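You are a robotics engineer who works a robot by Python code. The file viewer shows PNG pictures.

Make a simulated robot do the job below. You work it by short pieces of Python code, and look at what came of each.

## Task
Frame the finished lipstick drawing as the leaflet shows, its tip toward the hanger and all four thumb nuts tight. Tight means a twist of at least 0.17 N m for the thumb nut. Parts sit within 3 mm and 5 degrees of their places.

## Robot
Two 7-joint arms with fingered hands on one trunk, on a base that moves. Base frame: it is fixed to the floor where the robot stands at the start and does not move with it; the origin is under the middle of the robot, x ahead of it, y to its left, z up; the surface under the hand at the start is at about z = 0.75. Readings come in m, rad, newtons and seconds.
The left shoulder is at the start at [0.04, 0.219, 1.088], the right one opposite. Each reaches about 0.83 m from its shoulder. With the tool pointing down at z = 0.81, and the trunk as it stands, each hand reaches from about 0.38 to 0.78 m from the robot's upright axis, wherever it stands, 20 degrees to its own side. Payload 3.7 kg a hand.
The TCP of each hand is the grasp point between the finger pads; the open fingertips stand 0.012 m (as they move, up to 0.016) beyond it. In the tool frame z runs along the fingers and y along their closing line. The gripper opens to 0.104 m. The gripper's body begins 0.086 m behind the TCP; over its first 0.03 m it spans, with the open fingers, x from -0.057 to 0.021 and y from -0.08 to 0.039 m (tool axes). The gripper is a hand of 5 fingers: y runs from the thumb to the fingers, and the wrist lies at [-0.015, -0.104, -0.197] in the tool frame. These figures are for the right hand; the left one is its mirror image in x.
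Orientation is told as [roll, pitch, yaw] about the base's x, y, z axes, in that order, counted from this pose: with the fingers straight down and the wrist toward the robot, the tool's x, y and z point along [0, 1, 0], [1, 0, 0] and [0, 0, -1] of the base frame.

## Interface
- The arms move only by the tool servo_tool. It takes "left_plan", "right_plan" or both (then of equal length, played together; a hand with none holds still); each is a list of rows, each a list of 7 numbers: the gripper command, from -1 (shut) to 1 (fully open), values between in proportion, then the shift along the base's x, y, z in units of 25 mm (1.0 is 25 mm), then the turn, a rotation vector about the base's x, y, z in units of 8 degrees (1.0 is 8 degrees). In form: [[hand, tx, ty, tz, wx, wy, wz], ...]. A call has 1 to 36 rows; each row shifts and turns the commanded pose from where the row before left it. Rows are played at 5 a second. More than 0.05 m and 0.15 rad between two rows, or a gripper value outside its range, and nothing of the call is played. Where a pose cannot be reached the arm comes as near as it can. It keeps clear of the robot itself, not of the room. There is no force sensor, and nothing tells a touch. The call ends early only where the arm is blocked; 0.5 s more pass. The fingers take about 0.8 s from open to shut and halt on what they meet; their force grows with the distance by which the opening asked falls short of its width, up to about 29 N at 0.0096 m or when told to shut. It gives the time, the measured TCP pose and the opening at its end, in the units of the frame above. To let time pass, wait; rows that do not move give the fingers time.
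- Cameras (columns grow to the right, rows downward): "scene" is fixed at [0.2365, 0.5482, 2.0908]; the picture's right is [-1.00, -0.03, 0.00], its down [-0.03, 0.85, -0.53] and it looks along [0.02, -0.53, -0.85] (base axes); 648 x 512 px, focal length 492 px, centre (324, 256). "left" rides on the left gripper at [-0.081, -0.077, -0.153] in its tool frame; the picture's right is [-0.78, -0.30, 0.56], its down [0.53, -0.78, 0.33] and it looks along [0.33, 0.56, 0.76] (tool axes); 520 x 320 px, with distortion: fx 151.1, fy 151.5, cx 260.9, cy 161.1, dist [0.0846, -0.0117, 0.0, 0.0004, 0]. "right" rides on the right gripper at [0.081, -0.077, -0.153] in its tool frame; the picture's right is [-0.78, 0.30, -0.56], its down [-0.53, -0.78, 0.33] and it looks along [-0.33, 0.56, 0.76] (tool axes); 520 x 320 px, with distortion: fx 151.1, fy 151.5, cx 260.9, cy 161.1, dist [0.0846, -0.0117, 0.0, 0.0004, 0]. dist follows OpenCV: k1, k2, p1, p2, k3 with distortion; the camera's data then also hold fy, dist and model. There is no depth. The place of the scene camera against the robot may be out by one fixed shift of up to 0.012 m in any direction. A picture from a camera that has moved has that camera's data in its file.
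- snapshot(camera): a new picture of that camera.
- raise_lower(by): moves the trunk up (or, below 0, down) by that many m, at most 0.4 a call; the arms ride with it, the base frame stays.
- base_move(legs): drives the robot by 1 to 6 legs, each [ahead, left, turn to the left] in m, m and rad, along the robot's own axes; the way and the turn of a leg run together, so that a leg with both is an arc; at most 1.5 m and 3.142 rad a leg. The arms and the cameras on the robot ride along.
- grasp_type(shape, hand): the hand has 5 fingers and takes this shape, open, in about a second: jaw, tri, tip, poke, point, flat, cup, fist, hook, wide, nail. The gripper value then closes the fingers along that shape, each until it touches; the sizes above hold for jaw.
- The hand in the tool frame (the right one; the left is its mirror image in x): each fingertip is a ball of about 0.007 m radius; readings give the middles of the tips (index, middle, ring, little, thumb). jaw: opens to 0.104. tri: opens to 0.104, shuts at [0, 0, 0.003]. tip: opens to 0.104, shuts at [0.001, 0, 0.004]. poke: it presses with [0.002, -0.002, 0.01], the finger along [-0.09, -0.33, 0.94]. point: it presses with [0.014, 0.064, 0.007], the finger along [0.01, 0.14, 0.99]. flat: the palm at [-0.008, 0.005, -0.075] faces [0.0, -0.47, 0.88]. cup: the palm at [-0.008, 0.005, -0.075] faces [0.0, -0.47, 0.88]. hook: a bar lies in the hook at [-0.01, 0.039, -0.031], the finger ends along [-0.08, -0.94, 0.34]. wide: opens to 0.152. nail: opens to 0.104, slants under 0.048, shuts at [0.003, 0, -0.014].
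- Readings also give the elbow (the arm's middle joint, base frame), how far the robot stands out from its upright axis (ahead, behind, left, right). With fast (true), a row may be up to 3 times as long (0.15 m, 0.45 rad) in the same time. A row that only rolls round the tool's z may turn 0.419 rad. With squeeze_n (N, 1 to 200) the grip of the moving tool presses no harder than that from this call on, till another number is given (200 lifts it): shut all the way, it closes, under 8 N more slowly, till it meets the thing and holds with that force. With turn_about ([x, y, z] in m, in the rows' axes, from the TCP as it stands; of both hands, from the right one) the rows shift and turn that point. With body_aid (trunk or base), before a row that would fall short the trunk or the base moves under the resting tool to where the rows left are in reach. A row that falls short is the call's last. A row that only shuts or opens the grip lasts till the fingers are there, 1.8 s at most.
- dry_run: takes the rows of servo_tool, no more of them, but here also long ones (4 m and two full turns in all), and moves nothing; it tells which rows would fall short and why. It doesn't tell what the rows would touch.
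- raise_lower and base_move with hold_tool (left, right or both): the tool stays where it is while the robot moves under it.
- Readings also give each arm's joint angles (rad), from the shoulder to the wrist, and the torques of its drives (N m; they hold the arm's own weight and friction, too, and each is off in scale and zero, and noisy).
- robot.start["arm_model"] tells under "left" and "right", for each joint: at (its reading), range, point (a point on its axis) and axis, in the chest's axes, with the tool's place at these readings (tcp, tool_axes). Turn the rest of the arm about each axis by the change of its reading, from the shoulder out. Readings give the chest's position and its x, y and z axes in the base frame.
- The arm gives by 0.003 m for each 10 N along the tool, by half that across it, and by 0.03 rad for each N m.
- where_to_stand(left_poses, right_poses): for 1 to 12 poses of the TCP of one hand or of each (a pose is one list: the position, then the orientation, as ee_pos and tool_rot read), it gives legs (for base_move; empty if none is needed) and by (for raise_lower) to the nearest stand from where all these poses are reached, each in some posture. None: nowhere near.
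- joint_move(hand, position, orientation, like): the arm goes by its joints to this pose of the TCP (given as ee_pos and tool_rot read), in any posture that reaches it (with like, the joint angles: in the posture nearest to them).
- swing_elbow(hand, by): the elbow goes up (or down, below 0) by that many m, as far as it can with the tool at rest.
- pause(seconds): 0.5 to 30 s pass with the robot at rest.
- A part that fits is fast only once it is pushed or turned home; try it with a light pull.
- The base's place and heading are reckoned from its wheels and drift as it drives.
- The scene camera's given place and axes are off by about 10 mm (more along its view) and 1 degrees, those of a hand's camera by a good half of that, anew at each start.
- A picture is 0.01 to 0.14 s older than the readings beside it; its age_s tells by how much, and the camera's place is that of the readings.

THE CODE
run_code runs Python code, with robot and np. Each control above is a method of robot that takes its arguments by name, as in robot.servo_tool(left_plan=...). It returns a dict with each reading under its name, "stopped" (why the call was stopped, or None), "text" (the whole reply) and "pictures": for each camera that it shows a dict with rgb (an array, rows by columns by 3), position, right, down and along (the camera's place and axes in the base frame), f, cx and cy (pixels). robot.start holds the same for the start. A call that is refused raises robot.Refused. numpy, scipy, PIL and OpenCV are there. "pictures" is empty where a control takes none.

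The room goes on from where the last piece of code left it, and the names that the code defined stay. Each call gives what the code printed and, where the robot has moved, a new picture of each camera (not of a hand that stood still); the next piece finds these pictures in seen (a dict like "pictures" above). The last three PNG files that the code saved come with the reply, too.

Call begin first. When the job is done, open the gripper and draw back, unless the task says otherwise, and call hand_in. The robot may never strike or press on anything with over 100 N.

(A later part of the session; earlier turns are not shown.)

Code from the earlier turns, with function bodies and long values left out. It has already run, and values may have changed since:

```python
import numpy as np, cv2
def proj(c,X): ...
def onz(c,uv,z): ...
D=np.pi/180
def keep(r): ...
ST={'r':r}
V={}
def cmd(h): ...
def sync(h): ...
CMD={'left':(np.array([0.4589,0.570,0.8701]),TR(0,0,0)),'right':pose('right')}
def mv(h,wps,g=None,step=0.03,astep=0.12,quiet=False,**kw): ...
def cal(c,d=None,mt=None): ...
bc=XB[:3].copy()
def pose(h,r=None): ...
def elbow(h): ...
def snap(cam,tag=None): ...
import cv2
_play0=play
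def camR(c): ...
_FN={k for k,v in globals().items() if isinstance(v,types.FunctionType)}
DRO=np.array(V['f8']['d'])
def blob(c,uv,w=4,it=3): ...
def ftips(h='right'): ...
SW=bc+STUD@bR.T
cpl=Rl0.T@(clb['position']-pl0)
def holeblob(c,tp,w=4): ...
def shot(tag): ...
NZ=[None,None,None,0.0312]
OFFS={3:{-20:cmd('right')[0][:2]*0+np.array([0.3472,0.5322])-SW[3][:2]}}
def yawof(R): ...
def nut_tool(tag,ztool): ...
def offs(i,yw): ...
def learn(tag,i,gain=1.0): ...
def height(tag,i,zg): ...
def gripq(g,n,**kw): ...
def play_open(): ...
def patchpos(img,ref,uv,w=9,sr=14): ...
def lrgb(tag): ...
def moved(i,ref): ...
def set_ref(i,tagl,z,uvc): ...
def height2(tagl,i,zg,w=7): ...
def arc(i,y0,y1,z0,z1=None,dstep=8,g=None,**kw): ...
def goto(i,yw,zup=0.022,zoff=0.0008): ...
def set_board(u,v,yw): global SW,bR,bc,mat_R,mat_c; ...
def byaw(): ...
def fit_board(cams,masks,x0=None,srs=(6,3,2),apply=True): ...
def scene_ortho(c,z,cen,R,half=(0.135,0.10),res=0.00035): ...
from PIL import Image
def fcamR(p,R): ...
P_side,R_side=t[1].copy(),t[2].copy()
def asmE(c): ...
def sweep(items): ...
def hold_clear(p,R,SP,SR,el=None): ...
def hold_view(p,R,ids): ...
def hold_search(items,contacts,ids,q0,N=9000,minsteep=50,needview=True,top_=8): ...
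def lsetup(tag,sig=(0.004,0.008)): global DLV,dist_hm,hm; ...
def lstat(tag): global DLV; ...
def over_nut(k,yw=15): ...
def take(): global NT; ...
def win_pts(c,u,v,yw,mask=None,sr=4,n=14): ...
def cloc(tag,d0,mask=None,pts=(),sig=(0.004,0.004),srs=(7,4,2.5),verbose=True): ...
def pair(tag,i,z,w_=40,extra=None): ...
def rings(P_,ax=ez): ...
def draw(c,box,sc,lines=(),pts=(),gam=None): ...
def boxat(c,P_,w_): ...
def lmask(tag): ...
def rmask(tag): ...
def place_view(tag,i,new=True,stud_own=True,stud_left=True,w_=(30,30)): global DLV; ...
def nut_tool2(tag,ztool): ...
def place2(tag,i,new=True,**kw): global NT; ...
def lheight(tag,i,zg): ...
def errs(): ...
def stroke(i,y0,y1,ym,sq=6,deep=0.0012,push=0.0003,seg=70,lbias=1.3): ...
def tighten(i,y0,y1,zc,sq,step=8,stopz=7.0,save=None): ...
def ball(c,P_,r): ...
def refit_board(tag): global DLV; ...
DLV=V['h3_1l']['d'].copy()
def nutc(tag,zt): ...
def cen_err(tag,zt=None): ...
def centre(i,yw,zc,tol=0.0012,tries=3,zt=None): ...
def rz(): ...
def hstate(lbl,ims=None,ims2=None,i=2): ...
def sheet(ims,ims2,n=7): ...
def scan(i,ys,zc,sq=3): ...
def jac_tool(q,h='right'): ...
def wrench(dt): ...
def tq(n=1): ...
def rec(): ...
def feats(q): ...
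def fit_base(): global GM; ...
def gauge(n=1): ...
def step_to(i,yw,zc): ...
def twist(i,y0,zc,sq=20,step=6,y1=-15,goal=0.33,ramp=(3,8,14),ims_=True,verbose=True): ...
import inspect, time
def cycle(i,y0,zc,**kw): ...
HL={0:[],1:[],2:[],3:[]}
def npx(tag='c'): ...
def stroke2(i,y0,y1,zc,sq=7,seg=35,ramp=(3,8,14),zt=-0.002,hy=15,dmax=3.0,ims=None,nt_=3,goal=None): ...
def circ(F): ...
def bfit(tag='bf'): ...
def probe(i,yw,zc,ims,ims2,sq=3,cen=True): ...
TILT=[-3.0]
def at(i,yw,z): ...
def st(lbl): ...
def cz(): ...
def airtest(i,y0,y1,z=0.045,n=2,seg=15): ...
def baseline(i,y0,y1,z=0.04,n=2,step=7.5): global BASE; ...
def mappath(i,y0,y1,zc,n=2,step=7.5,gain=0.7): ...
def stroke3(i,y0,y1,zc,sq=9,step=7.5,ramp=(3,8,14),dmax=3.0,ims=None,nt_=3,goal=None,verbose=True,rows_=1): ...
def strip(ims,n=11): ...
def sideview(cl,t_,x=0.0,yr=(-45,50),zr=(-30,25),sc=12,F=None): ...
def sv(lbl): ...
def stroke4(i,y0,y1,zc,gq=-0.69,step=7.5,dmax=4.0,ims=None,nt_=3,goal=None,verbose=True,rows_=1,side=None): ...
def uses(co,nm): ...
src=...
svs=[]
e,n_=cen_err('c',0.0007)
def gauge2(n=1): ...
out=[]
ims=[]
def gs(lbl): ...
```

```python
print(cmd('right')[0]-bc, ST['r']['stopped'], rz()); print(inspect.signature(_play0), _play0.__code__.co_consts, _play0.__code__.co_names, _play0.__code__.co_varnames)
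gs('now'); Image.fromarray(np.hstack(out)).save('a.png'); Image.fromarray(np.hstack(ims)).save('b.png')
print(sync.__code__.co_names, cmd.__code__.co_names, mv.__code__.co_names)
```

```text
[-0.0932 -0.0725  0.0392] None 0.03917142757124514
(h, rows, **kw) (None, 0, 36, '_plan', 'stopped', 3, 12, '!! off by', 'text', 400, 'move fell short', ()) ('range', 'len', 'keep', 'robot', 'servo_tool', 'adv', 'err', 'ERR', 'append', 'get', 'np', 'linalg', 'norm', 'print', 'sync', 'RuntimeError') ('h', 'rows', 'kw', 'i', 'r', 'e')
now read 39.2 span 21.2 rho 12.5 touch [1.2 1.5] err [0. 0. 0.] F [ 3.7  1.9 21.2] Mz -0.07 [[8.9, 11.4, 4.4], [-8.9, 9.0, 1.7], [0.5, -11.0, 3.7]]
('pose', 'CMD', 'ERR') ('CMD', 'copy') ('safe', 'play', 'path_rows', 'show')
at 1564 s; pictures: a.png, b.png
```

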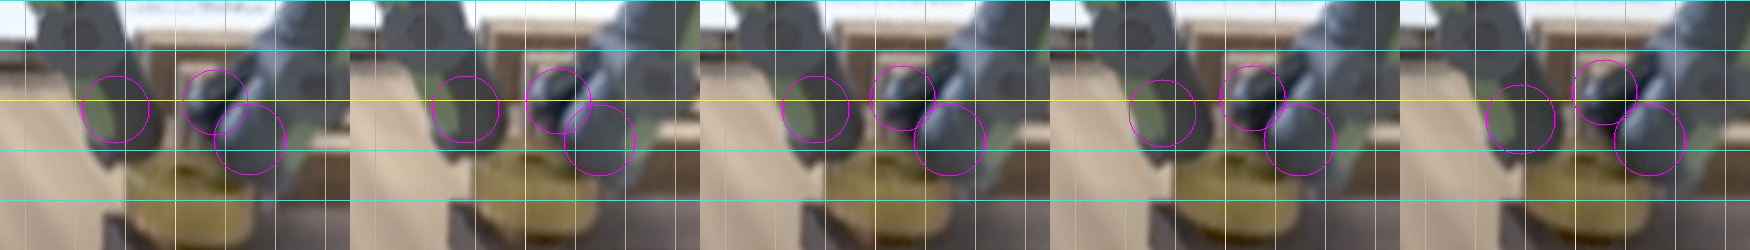

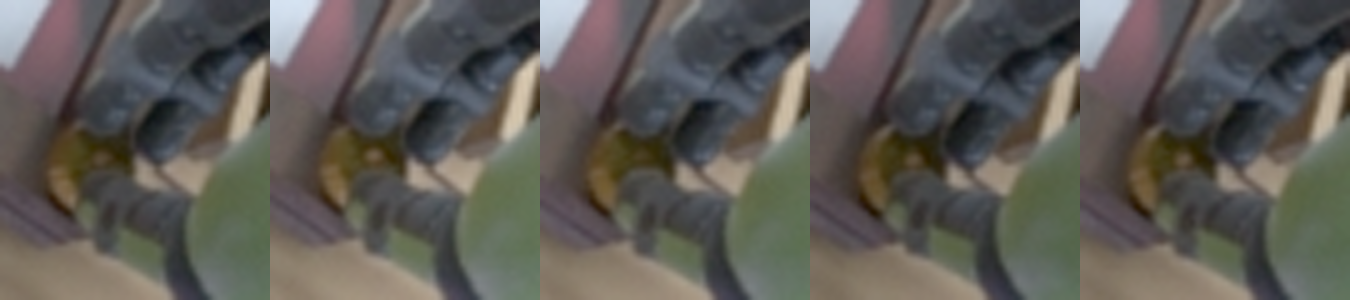

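```python
print(type(CMD['right']),len(CMD['right']))
for k in OFFS[2]: OFFS[2][k]=OFFS[2][k]+[0.0045,0.0048]
p_,R_=at(2,7.5,0.029); CMD['right']=type(CMD['right'])((p_,R_)); print(errs())
def settol(v):
    co=_play0.__code__; cs=list(co.co_consts); cs[6]=v; _play0.__code__=co.replace(co_consts=tuple(cs))
settol(18)
out=[];ims=[]
for y_ in (0,-7.5,-15):
    step_to(2,y_,0.029); gs('yaw %.1f'%y_); print('      t',np.round(tq(3),2),'yawerr',np.round(errs()[1],2),cz())
Image.fromarray(np.hstack(out)).save('a.png'); Image.fromarray(np.hstack(ims)).save('b.png')
```

```text
<class 'tuple'> 2
(array([ 0.0236,  0.0331, 10.1714]), array([-0.1654, -0.49  ,  0.2432]))
yaw 0.0 read 37.2 span 21.0 rho 12.4 touch [0.9 1.9] err [1.1 0.6 8.2] F [ 2.6 -1.5 21. ] Mz 0.08 [[8.9, 11.4, 4.4], [-8.8, 9.7, 2.3], [-1.0, -10.4, 3.0]]
      t [ 3.86  1.4  -0.61  0.71  1.37  1.08 -0.07] yawerr [-0.28 -0.81  0.29] 1184.9
yaw -7.5 read 38.3 span 23.1 rho 13.3 touch [-0.3  1.8] err [2.3 0.8 9.3] F [ 1.3 -2.2 22. ] Mz 0.07 [[8.9, 11.4, 4.4], [-9.1, 11.7, 3.6], [-0.1, -11.5, 3.2]]
      t [ 3.54  1.75 -0.76  0.86  1.55  1.2  -0.15] yawerr [ 0.13 -0.77  0.19] 1184.9
yaw -15.0 read 38.4 span 23.4 rho 13.2 touch [-0.1  1.7] err [2.5 0.9 9.4] F [ 2.2 -2.7 21.3] Mz 0.20 [[8.9, 11.4, 4.4], [-8.0, 12.3, 4.4], [-0.1, -11.5, 3.2]]
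      t [ 6.43  2.08  1.03  1.38  0.88  0.09 -0.13] yawerr [-0.   -0.24  0.29] 1185.2
at 1569 s; pictures: scene, right, a.png, b.png
```

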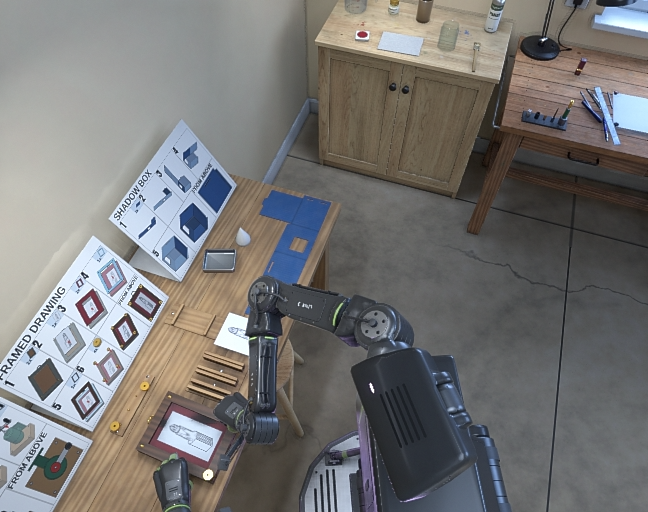

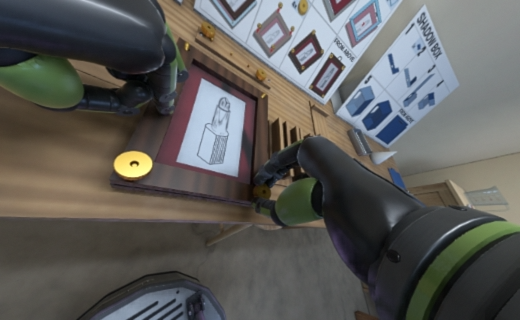

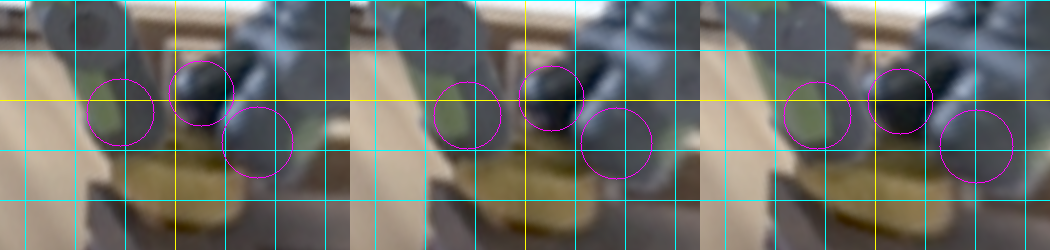

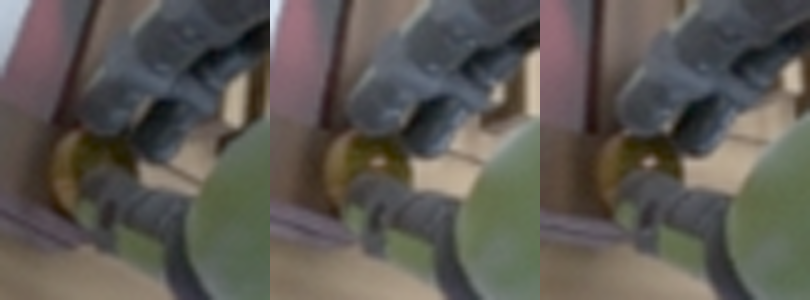

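```python
def pstroke(i,y0,y1,zc,gq=-0.85,step=7.5,rows_=2,zup=0.045,goal=None,ims=None,verbose=False,cen=True):
    yc=yawof(cmd('right')[1]); t_0=ST['r']['time_s']
    mv('right',[at(i,yc,zup)],step=0.005,quiet=True)
    shot('ref')
    arc(i,yc,y0+step,zup,g=-0.3 if cen else None); step_to(i,y0,zup); e=np.zeros(2)
    if cen:
        for k in range(3):
            snap('right','c'); e,n_=cen_err('c',zup+0.0007-NZ[i]); assert 170<n_<450 and np.linalg.norm(e)<0.008,('lost the nut',e,n_)
            for kk in OFFS[i]: OFFS[i][kk]=OFFS[i][kk]+(0.7 if np.linalg.norm(e)>0.0012 else 0.3)*e
            if np.linalg.norm(e)<0.0012: break
            step_to(i,y0,zup)
        gripq(gq,3,squeeze_n=30)
    mv('right',[at(i,y0,zc)],step=0.003,quiet=True)
    ys=np.arange(y0,y1-0.1,-step*rows_); why='end'; rows=[]; W_=[]; EZ=[]
    for k,y_ in enumerate(ys):
        if k: arc(i,ys[k-1],y_,zc,dstep=step+0.01)
        F=ftips()*1000; sp=F[:2,1].mean()-F[4,1]; ep,ew=errs(); w=gauge2(); W_.append(w); EZ.append(rz()*1000)
        rows.append('      %4.0f span %.1f read %.1f err %s cz %.1f yawerr %.2f t7 %.2f Mz %.2f F %s tips %s'%(y_,sp,rz()*1000,np.round(ep[:2],1),cz(),ew[2],ST['r']['right_joint torques'][6],w[5],np.round(w[:3],0),np.round(F[[0,1,4]],1).tolist()))
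        if ims is not None: snap('right','c'); V['c']['d']=DRO.copy(); ims.append(draw(cal('c'),(230,165,284,225),4))
        if EZ[-1]<EZ[0]-4 or np.hypot(*w[:2])>9 or ST['r']['stopped']: why='slip'; break
        if goal and len(W_)>2 and np.mean([t[5] for t in W_[-2:]])>goal: why='goal'; break
    mv('right',[at(i,y_,zup)],step=0.004,quiet=True); d_,q_=moved(i,'refl'); W_=np.array(W_)
    print(why,'at',y_,'e',np.round(e*1000,1),'Mz',np.round(W_[:,5],2).tolist(),'F',np.round(W_[1:,:3].mean(0),1),'read %.1f..%.1f'%(min(EZ),max(EZ)),'moved %.1f %.2f'%(d_,q_),'%.0f s'%(ST['r']['time_s']-t_0))
    if verbose or why=='slip': print('\n'.join(rows))
    return why,W_[:,5],d_
def hgt(i,yw=15,zup=0.05):
    yc=yawof(cmd('right')[1]); mv('right',[at(i,yc,zup)],step=0.006,quiet=True,g=-0.3)
    if abs(yc-yw)>1: arc(i,yc,yw,zup)
    shot('hh'); z_,m_,dk,hl=lheight('hh',i,NZ[i]+0.0013); HL[i].append((z_,m_,hl)); print('   height %.2f side %.1f'%(z_,m_),np.round(hl,2),'dk',round(dk)); return z_
hgt(2,-15); ims=[]
for k in range(3):
    r=pstroke(2,60,-15,0.0325,ims=ims,verbose=(k==0)); hgt(2,-15)
    if r[0]!='end' or r[2]>3: break
strip(ims,6)
```

```text
height 30.40 side 1.2 [344.34  89.  ] dk 38
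end at -15.0 e [-0.6 -0.2] Mz [-0.01, 0.04, 0.14, 0.09, 0.09, -0.01] F [ 0.3 -0.9 13.7] read 38.0..41.1 moved 1.5 0.96 13 s
        60 span 23.1 read 38.5 err [0.9 0.9] cz 1187.0 yawerr 0.33 t7 -0.02 Mz -0.01 F [ 3. -2. 10.] tips [[8.3, 10.1, 3.6], [-9.5, 10.2, 2.5], [0.1, -12.9, 3.4]]
        45 span 22.4 read 40.0 err [ 0.3 -0.7] cz 1187.0 yawerr 0.17 t7 -0.06 Mz 0.04 F [ 2. -2. 12.] tips [[9.9, 10.5, 4.0], [-9.0, 9.5, 2.5], [-0.4, -12.4, 2.4]]
        30 span 20.8 read 38.0 err [1.1 2.8] cz 1184.7 yawerr 0.32 t7 0.06 Mz 0.14 F [ 2.  0. 15.] tips [[9.9, 10.5, 4.0], [-9.1, 9.2, 2.9], [0.1, -10.9, 2.7]]
        15 span 22.0 read 39.7 err [-0.5  2.1] cz 1186.1 yawerr 0.42 t7 -0.08 Mz 0.09 F [-0. -1. 13.] tips [[9.9, 10.5, 4.0], [-8.3, 11.5, 4.2], [1.5, -11.0, 3.3]]
         0 span 24.4 read 38.8 err [2.  1.1] cz 1186.0 yawerr 0.25 t7 -0.10 Mz 0.09 F [-1. -0. 14.] tips [[9.9, 10.5, 4.0], [-8.6, 12.0, 4.1], [0.7, -13.2, 2.7]]
       -15 span 23.4 read 41.1 err [-1.4  1.2] cz 1185.5 yawerr 0.24 t7 -0.24 Mz -0.01 F [-1. -3. 15.] tips [[9.9, 10.5, 4.0], [-8.9, 12.4, 4.8], [-0.2, -11.9, 3.0]]
   height 30.40 side 1.1 [344.48  88.91] dk 39
end at -15.0 e [0.5 0.3] Mz [-0.03, -0.1, 0.0, -0.02, -0.03, -0.05] F [ 0.3 -0.6 11.2] read 37.9..39.5 moved 2.6 0.98 14 s
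   height 30.30 side 0.6 [346.24  89.42] dk 37
end at -15.0 e [0.4 1.1] Mz [0.09, 0.11, 0.12, -0.01, 0.04, -0.0] F [ 0.5 -1.6 13. ] read 37.4..38.1 moved 0.0 1.00 13 s
   height 30.20 side 0.4 [346.06  89.65] dk 38
at 1612 s; pictures: scene, right, a.png
```

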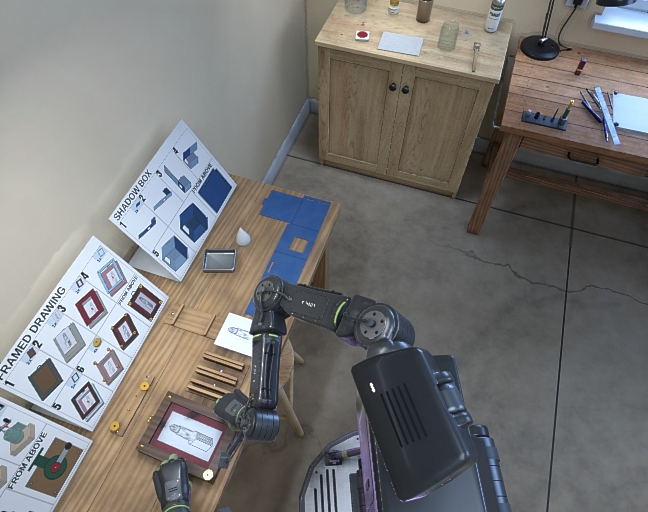

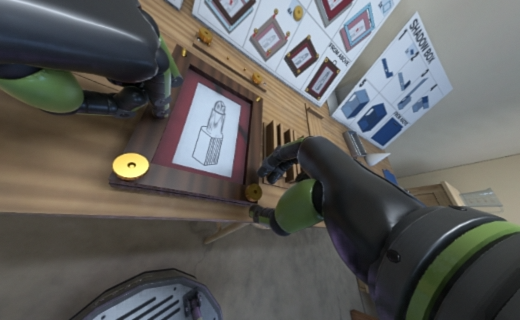

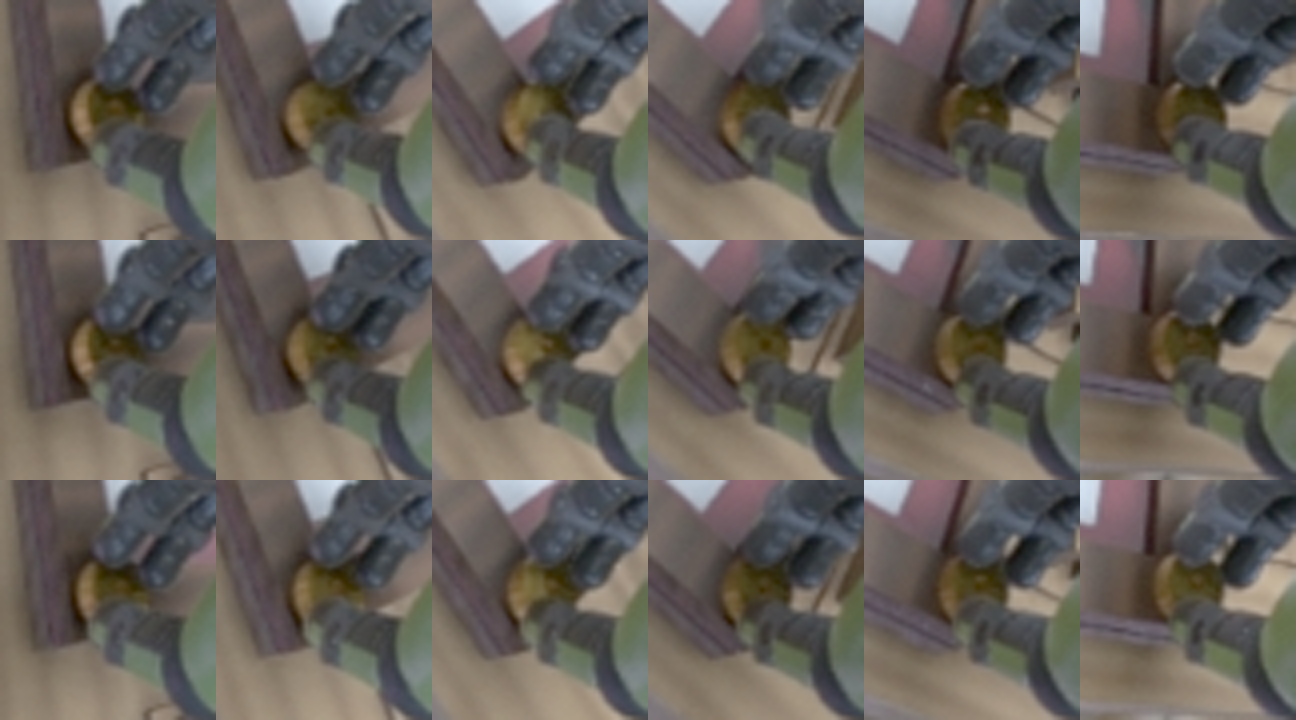

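```python
def refit_keep(i):
    old=SW[i].copy(); bfit()
    for kk in OFFS[i]: OFFS[i][kk]=OFFS[i][kk]-(SW[i]-old)[:2]
refit_keep(2); hgt(2,-15); ims=[]
for k in range(5):
    r=pstroke(2,60,-15,0.0325,ims=ims); hgt(2,-15)
    if r[0]!='end' or r[2]>4: break
strip(ims,6); refit_keep(2); hgt(2,-15)
```

```text
board [443.6 462.9] yaw 2.10 n [33] med 0.08
   studs moved [[-0.7, -0.1], [-0.9, -0.1], [-0.9, 0.2], [-0.7, 0.3]]
   height 30.20 side 0.1 [345.95  89.81] dk 39
end at -15.0 e [0.3 0.2] Mz [0.09, 0.05, -0.02, -0.02, -0.16, -0.01] F [ 1.1 -0.3 12. ] read 36.9..38.6 moved 0.3 0.99 12 s
   height 30.20 side 0.5 [346.28  89.5 ] dk 44
end at -15.0 e [ 0.8 -0.2] Mz [0.04, 0.04, -0.03, -0.01, 0.02, 0.05] F [ 1.4 -0.2 13.7] read 37.2..39.7 moved 0.2 1.00 13 s
   height 30.20 side 0.3 [345.92  89.83] dk 40
end at -15.0 e [ 0.1 -0.6] Mz [-0.03, 0.0, -0.04, -0.01, -0.02, 0.06] F [ 1.   1.2 11.4] read 37.1..39.6 moved 0.2 1.00 14 s
   height 30.20 side 0.7 [346.13  89.62] dk 40
end at -15.0 e [0.4 0.6] Mz [0.05, -0.02, -0.08, -0.07, -0.01, -0.14] F [ 1.2  0.5 13. ] read 37.5..39.2 moved 0.1 1.00 13 s
   height 30.10 side 0.5 [346.29  89.48] dk 42
end at -15.0 e [-0.4  0.1] Mz [-0.08, -0.07, 0.15, 0.05, -0.04, 0.09] F [ 3.3  0.  13.1] read 36.1..38.2 moved 0.3 0.98 12 s
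   height 30.20 side 0.1 [346.09  89.63] dk 41
   board [443.7 462.6] yaw 2.04 n [33] med 0.13
   studs moved [[0.2, -0.3], [0.0, -0.4], [0.0, -0.1], [0.2, -0.1]]
   height 30.10 side 0.3 [346.11  89.64] dk 45
at 1680 s; pictures: scene, right, a.png
```

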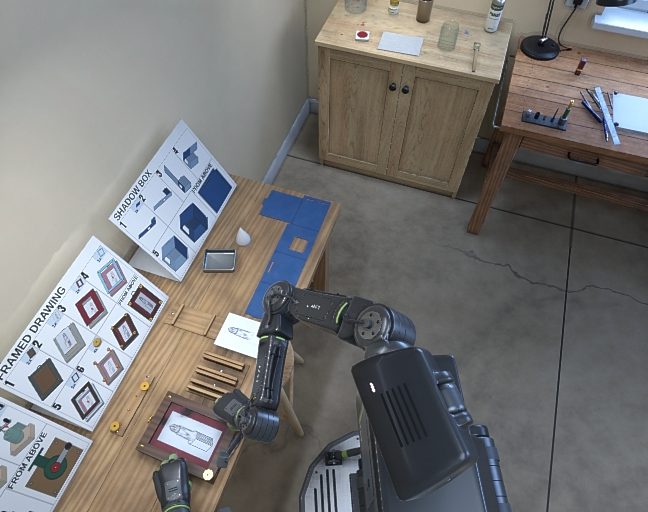

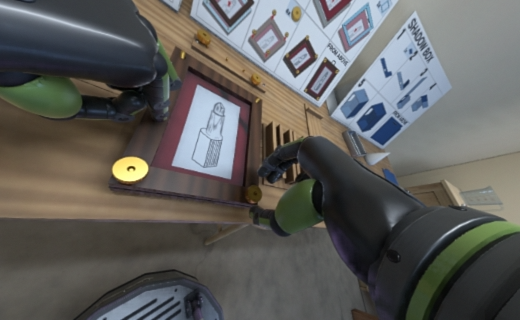

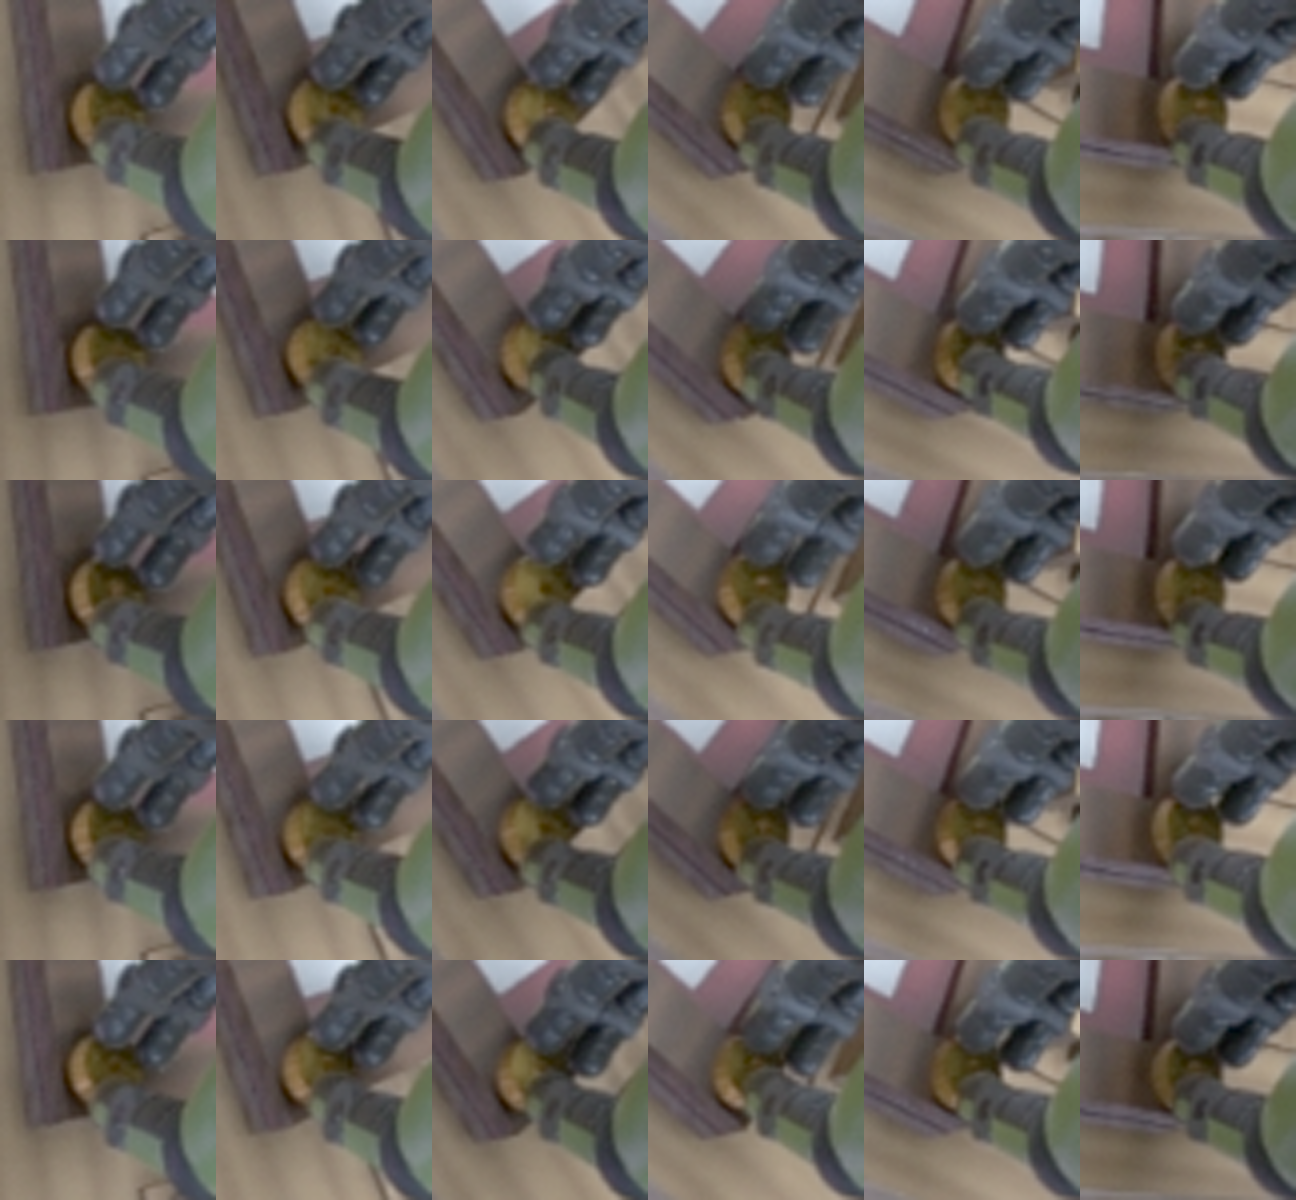

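```python
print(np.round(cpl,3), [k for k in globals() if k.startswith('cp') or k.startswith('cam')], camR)
print(np.round(P_side,3),np.round(R_side,2))
cl=cal('hhl'); c=cal('hh')
Image.fromarray(np.hstack([draw(cl,boxat(cl,SW[2]+[0,0,0.024],20),14),draw(cl,boxat(cl,SW[3]+[0,0,0.024],28),10),draw(c,boxat(c,SW[3]+[0,0,0.024],28),10)])).save('a.png')
print(np.round(elbow('right'),3),np.round(ST['r']['right_joint angles'],2))
```

```text
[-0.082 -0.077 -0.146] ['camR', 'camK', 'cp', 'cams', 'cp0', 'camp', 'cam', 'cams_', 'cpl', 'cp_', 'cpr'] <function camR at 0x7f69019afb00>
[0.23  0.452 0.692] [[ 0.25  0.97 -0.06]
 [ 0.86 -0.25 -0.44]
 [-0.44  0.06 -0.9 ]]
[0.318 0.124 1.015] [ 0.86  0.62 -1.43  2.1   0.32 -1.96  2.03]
at 1680 s; pictures: a.png
```

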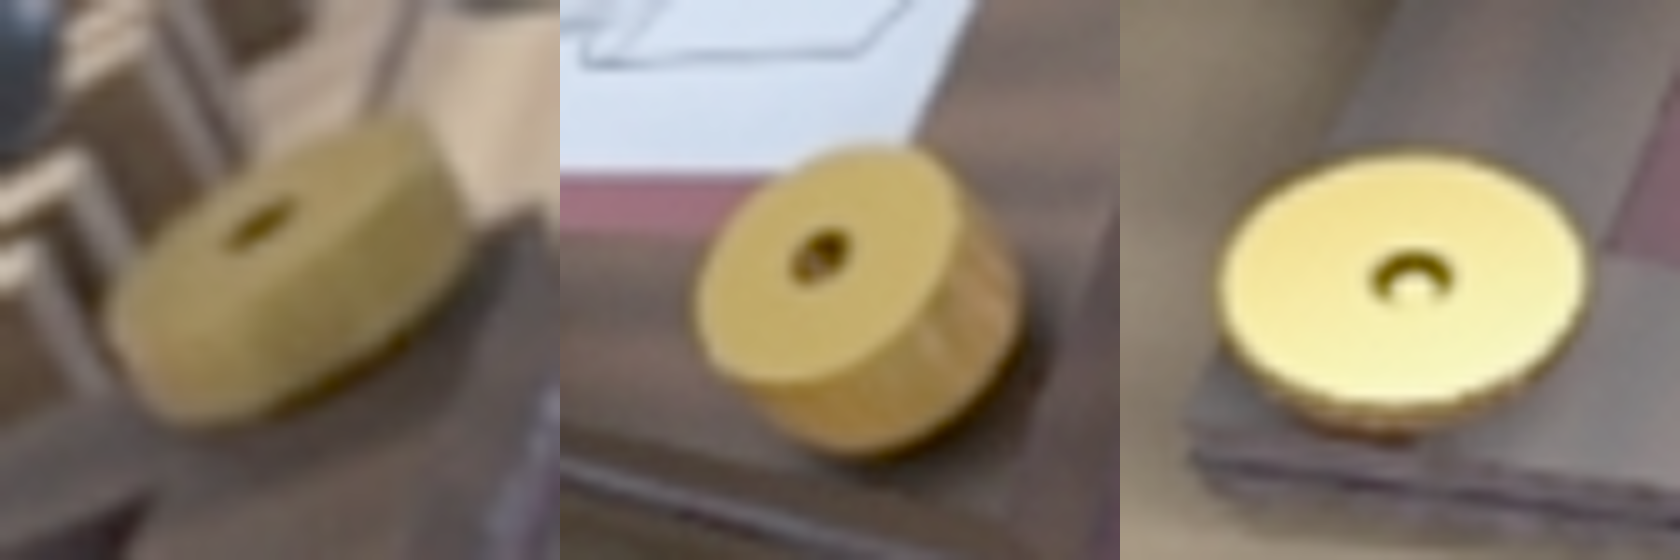

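```python
def topview(c,i,z,w=14,sc=20):
    """picture rectified on the plane of the nut's top, mm grid round the stud"""
    xx,yy=np.meshgrid((np.arange(2*w*sc)+0.5)/sc-w,(np.arange(2*w*sc)+0.5)/sc-w); X=SW[i]+np.stack([-yy.ravel()/1000,-xx.ravel()/1000,np.full(xx.size,z)],1)
    uv=proj(c,X).astype(np.float32); return cv2.remap(np.ascontiguousarray(np.asarray(c['rgb'])),uv[:,0].reshape(xx.shape),uv[:,1].reshape(xx.shape),cv2.INTER_CUBIC)
cNL=cal('hh'); rel_cam=cNL['position']-SW[3]; print(np.round(rel_cam,3))
p,R=cmd('right'); PV=p-SW[3]; RV=R.copy()
mv('right',[(SW[2]+PV+[0,0.07,0.01],RV),(SW[2]+PV,RV)],step=0.015,quiet=True)
snap('right','v2'); V['v2']['d']=DRO.copy(); cNR=cal('v2'); print(np.round(cNR['position']-SW[2],3),np.round(ST['r']['right_joint angles'],2),cz())
Image.fromarray(np.vstack([np.hstack([topview(cNL,3,0.028,18,16),topview(cNR,2,0.028,18,16)]),np.hstack([draw(cNL,boxat(cNL,SW[3]+[0,0,0.024],24),12),draw(cNR,boxat(cNR,SW[2]+[0,0,0.024],24),12)])])).save('a.png')
```

```text
[-0.054 -0.027  0.206]
[-0.053 -0.028  0.207] [ 0.77  1.1  -1.46  2.35  0.27 -1.71  2.03] 1186.2
at 1683 s; pictures: scene, right, a.png
```

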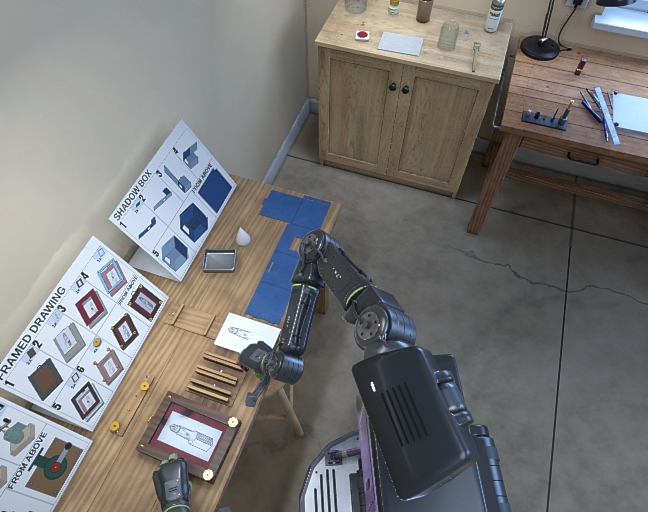

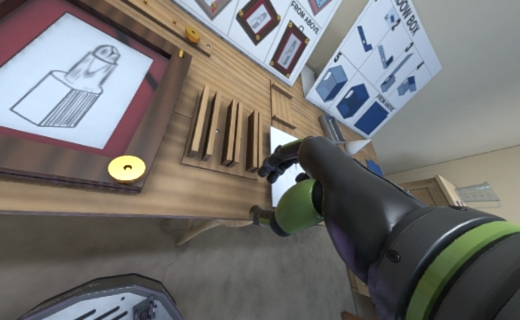

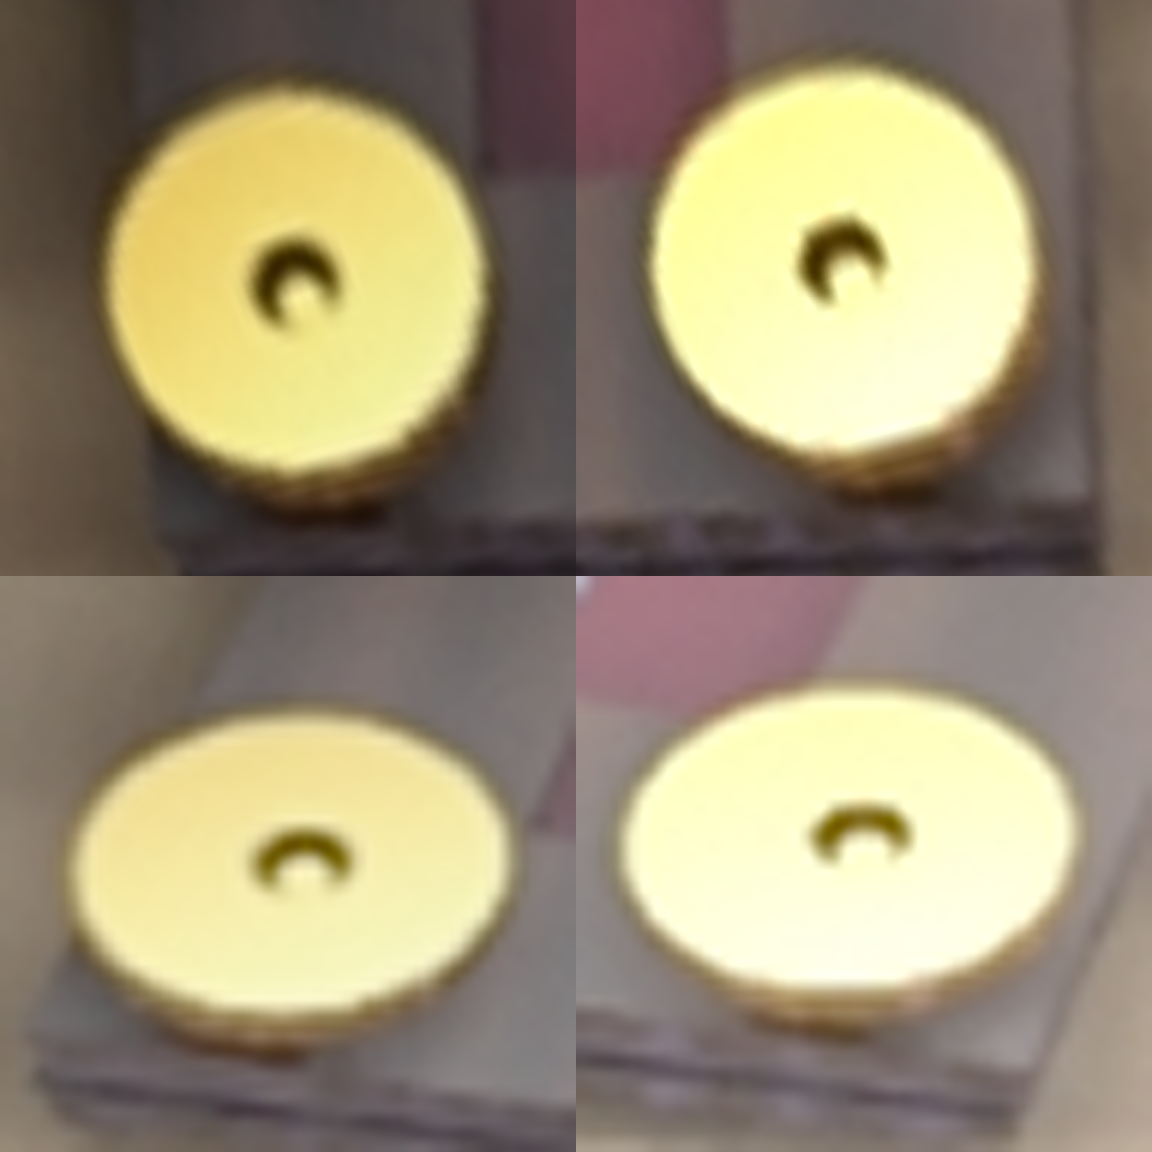

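```python
mv('right',[(SW[2]+PV+[0,0.07,0.01],RV),at(2,-15,0.055)],step=0.015,quiet=True)
arc(2,-15,15,0.055); keep(robot.swing_elbow(hand='right',by=0.10)); print(np.round(elbow('right'),3),np.round(ST['r']['right_joint angles'],2),errs())
def unwrap(c,cen,r=0.0112,z0=0.0,h=0.0095,az=70,n=280,m=48):
    o=c['position']-cen; a0=np.arctan2(o[1],o[0]); aa,zz=np.meshgrid(a0+np.linspace(-az,az,n)*D,np.linspace(0.002,-h-0.002,m))
    X=cen+np.stack([r*np.cos(aa).ravel(),r*np.sin(aa).ravel(),zz.ravel()],1); uv=proj(c,X).astype(np.float32)
    return cv2.remap(np.asarray(c['rgb']).astype(np.float32),uv[:,0].reshape(aa.shape),uv[:,1].reshape(aa.shape),cv2.INTER_CUBIC)
def knurl(c,i,zt=0.029):
    hl,dk=blob(c,proj(c,SW[i]+[0,0,zt])[0],5,it=3); hl,dk=blob(c,hl,3,it=4); cen=np.ravel(onz(c,[hl],bc[2]+zt))[:3]; u=unwrap(c,cen); g=u[14:34].mean((0,2)); return u,g-cv2.GaussianBlur(g[None],(0,0),14)[0]
KN=[]
def look(lbl,yw=90,z=0.036):
    yc=yawof(cmd('right')[1]); mv('right',[at(2,yc,0.048)],step=0.006,quiet=True,g=-0.1); arc(2,yc,yw,0.048); mv('right',[at(2,yw,z)],step=0.004,quiet=True)
    snap('right','kn'); V['kn']['d']=DRO.copy(); c=cal('kn'); a=knurl(c,2); im=draw(c,(238,165,288,215),5)
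    mv('right',[at(2,yw,0.048)],step=0.004,quiet=True); arc(2,yw,15,0.048); snap('left','knl'); V['knl']['d']=DLV.copy(); b=knurl(cal('knl'),2,0.0302); KN.append((lbl,a,b,im))
def showk():
    rows=[]
    for lbl,a,b,im in KN:
        r_=[]
        for u,g in (a,b):
            v=u.mean(2); v=v-cv2.GaussianBlur(v,(0,0),sigmaX=14,sigmaY=0.1); t=np.vstack([np.clip(u,0,255),np.repeat(np.clip(128+v*9,0,255)[...,None],3,2)]).astype(np.uint8); r_.append(cv2.resize(t,None,fx=2.5,fy=250/96,interpolation=cv2.INTER_CUBIC))
        rows.append(np.hstack([im]+r_))
    Image.fromarray(np.vstack(rows[-6:])).save('a.png')
look('a'); look('null')
for k in range(2): pstroke(2,60,22.5,0.0325,rows_=1); look('p')
showk()
```

```text
[0.367 0.119 1.158] [ 1.5   0.72 -2.2   2.23  0.41 -1.37  2.09] (array([-2.1745,  0.294 , -1.2286]), array([-0.0942, -0.0903,  0.1965]))
end at 22.5 e [-0.9 -0.3] Mz [0.04, 0.01, 0.11, -0.05, -0.05, -0.01] F [ 1.  -0.6 11.2] read 36.7..38.5 moved 0.0 1.00 10 s
end at 22.5 e [0.8 0.3] Mz [0.07, -0.09, -0.02, -0.01, 0.0, 0.05] F [ 1.3  2.4 12.7] read 35.7..39.2 moved 0.1 1.00 10 s
at 1741 s; pictures: scene, right, a.png
```

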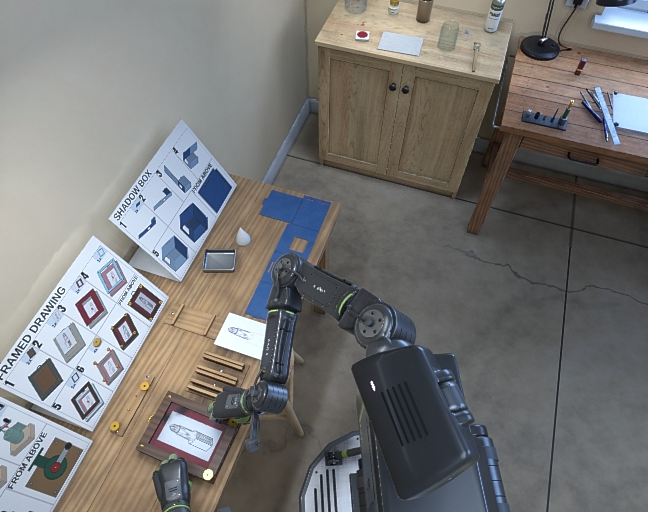

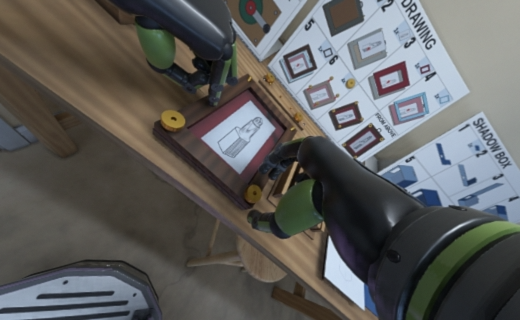

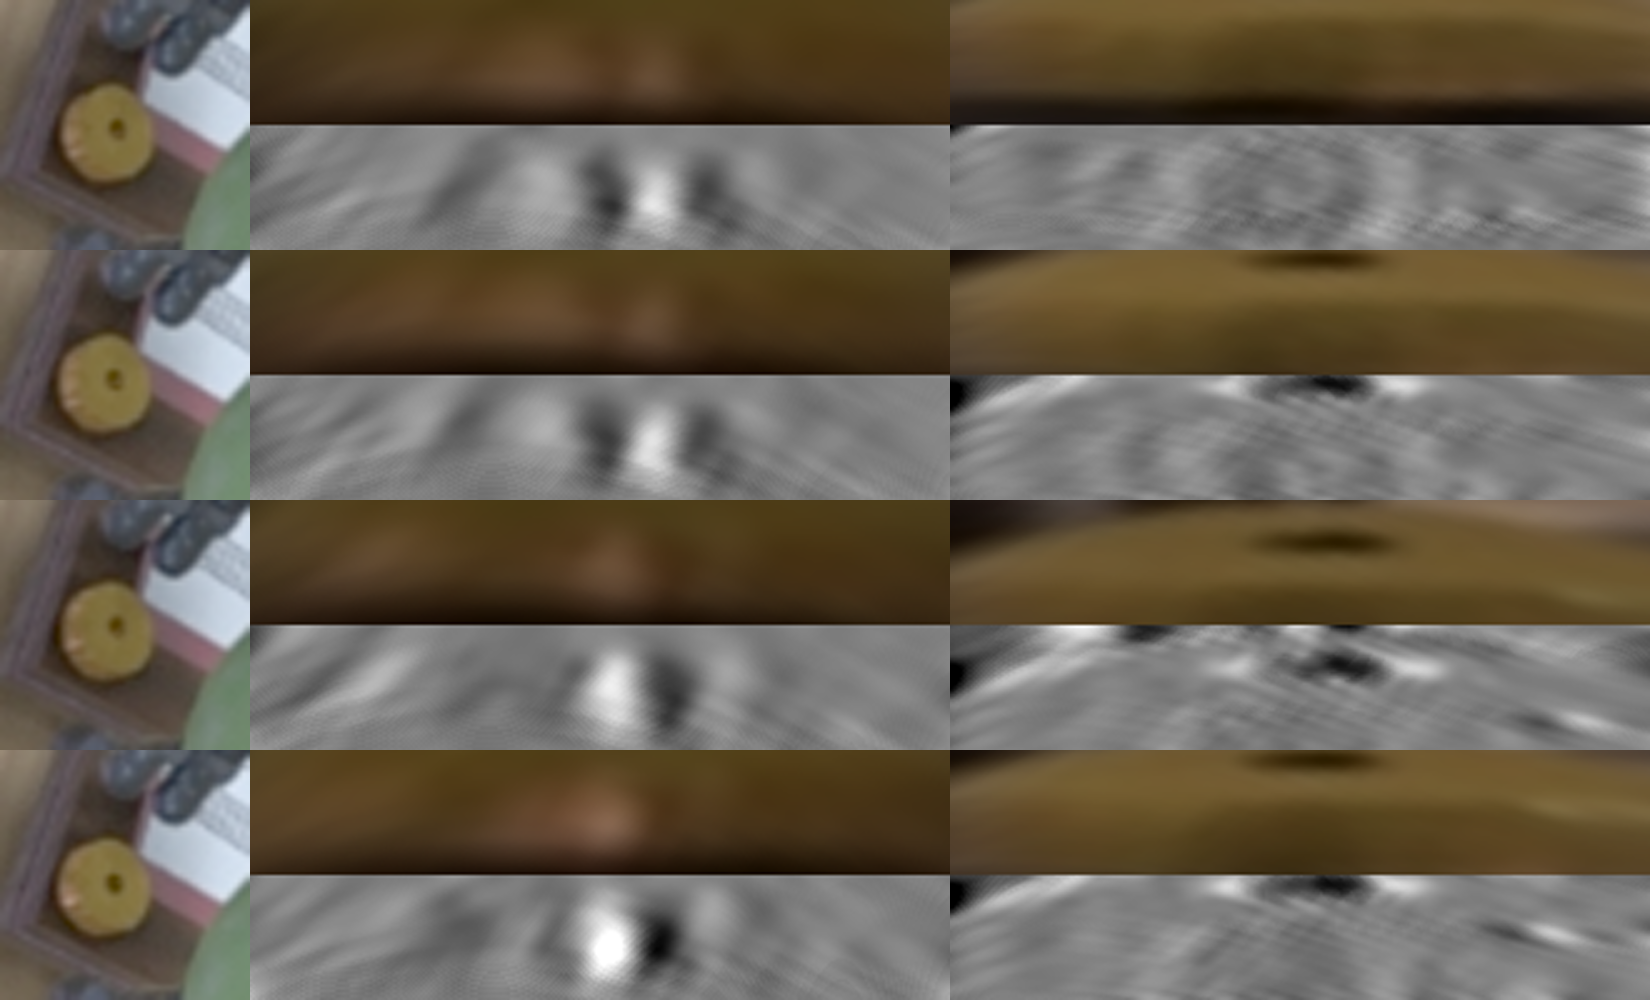

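```python
mv('right',[at(2,15,0.032)],step=0.004,quiet=True,g=-0.3); snap('right','c'); e,n_=cen_err('c',0.0035); print(np.round(e*1000,1),n_)
for k in OFFS[2]: OFFS[2][k]=OFFS[2][k]+0.8*e
mappath(2,60,-15,0.0285,n=1)
ims=[]; svs=[]; r=stroke5(2,60,-15,0.0268,sq=5,ims=ims,side=svs); strip(ims)
if svs: Image.fromarray(np.hstack(svs[:5])).save('b.png')
```

```text
[-2.3  0.5] 317
e [[3.2, 2.8, 2.8, 2.9, 2.1, 2.9, 1.1, 1.9, 1.3, 1.2, 1.5], [0.5, -1.1, -0.2, -0.6, 0.4, -0.4, 0.0, -0.2, 0.3, -0.3, -1.0]] ez [-1.7, -1.6, -1.0, -0.6, -0.2, -2.3, -1.1, -1.6, -1.0, -1.4, -1.3]
{60.0: [3.8, -3.5], 52.5: [3.9, -3.6], 45.0: [3.9, -4.0], 37.5: [3.7, -3.2], 30.0: [3.6, -3.3], 22.5: [2.9, -2.9], 15.0: [2.7, -3.3], 7.5: [2.0, -2.4], 0.0: [2.0, -1.9], -7.5: [1.1, -1.3], -15.0: [0.9, -1.2]}
h 30.30 side -0.3 | e [-0.4  0.6] read 27.1 | climb at 60.0 Mz -0.133+-0.043 F [ 1.   1.5 19.8] e2 [-0.5  0. ] moved 0.5 0.98 9 s
        60 nut [ 8.3 -1.2] span 24.9 open 15.9 read 34.2 cz 1190.1 yawerr 0.24 t7 -0.20 Mz -0.16 F [ 2. -5.  7.] touch [0.6 2. ] tips [[8.2, 13.7, 4.8], [-8.9, 12.2, 2.7], [-1.0, -11.9, 1.4]]
at 1760 s; pictures: scene, right, a.png
```

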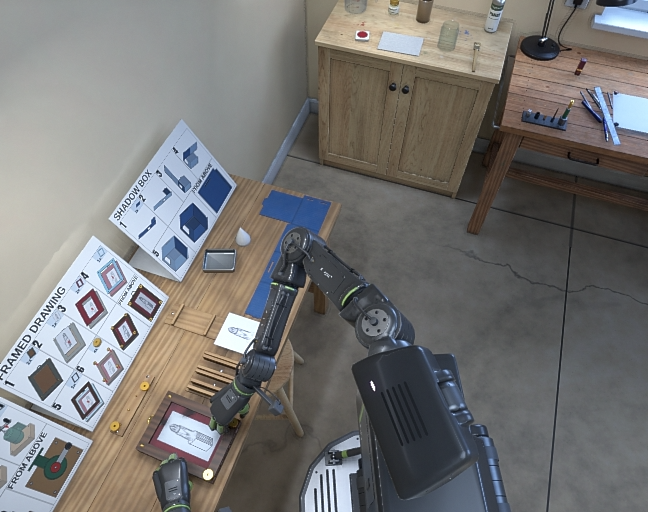

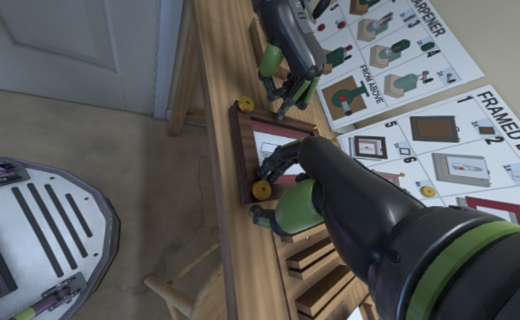

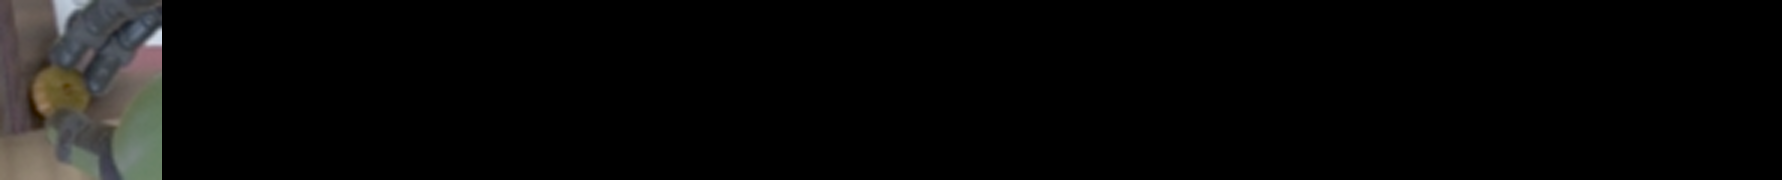

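```python
mv('right',[at(2,60,0.06)],step=0.006,quiet=True,g=-0.3); arc(2,60,15,0.06)
def sp_(): F=ftips()*1000; return '%.1f/%.1f(%.0f %.0f %.0f)'%(F[:2,1].mean()-F[4,1]-16.5,1000*ST['r']['right_opening'],F[0,1],F[1,1],F[4,1])
for sq,n in ((3,1),(3,3),(9,1),(9,1),(9,3),(9,3),(30,1),(30,1),(30,2),(30,3),(200,1),(200,1),(200,3)):
    gripq(-0.3,3); L_=[sp_()]; t0=ST['r']['time_s']; gripq(-0.6,n,squeeze_n=sq); L_.append('%.2fs'%(ST['r']['time_s']-t0)); L_.append(sp_())
    for k in range(3): keep(robot.pause(seconds=0.5)); L_.append(sp_())
    print(sq,n,' '.join(L_))
gripq(-0.3,3)
```

```text
3 1 34.1/35.5(25 25 -26) 1.10s 16.5/21.9(15 15 -18) 19.6/20.4(17 18 -19) 19.6/20.4(17 18 -19) 19.6/20.4(17 18 -19)
3 3 34.5/35.6(25 25 -26) 1.60s 18.4/21.8(17 18 -18) 18.4/21.8(17 18 -18) 18.4/21.8(17 18 -18) 18.4/21.8(17 18 -18)
9 1 34.7/37.2(25 26 -26) 1.50s 19.2/21.3(18 18 -18) 19.2/21.4(18 18 -18) 19.2/21.4(18 18 -18) 19.2/21.4(18 18 -18)
9 1 34.2/36.5(25 25 -26) 1.30s 14.6/19.5(16 16 -15) 18.9/19.9(17 17 -18) 18.9/19.9(17 17 -18) 18.9/19.9(17 17 -18)
9 3 35.6/35.4(25 25 -27) 1.40s 18.0/19.9(18 17 -17) 19.9/20.0(18 17 -19) 19.9/20.0(18 17 -19) 19.9/20.0(18 17 -19)
9 3 34.7/34.9(25 25 -26) 1.60s 19.5/18.5(17 18 -19) 19.5/18.7(17 18 -19) 19.5/18.7(17 18 -19) 19.5/18.7(17 18 -19)
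30 1 34.2/34.4(24 25 -26) 1.10s 18.5/20.0(17 18 -18) 19.2/20.0(17 19 -18) 19.2/20.0(17 19 -18) 19.2/20.0(17 19 -18)
30 1 34.7/34.3(24 26 -26) 1.00s 19.8/19.5(18 18 -18) 19.8/19.8(18 18 -18) 19.8/19.8(18 18 -18) 19.8/19.8(18 18 -18)
30 2 35.2/34.5(26 26 -26) 1.30s 15.5/20.8(16 17 -15) 18.6/20.8(17 18 -18) 18.6/20.8(17 18 -18) 18.6/20.8(17 18 -18)
30 3 35.0/36.5(25 25 -26) 1.60s 19.7/20.8(17 18 -19) 19.7/20.8(17 18 -19) 19.7/20.8(17 18 -19) 19.7/20.8(17 18 -19)
200 1 34.7/35.2(25 26 -26) 1.30s 12.2/19.2(16 15 -13) 19.5/20.7(17 18 -19) 19.5/20.7(17 18 -19) 19.5/20.7(17 18 -19)
200 1 35.0/36.0(26 25 -26) 1.30s 17.6/20.1(17 17 -17) 17.6/21.3(17 17 -17) 17.6/21.3(17 17 -17) 17.6/21.3(17 17 -17)
200 3 34.3/36.7(25 25 -26) 1.70s 18.4/18.8(17 18 -17) 19.1/19.3(17 18 -18) 19.1/19.3(17 18 -18) 19.1/19.3(17 18 -18)
at 1817 s; pictures: scene, right
```

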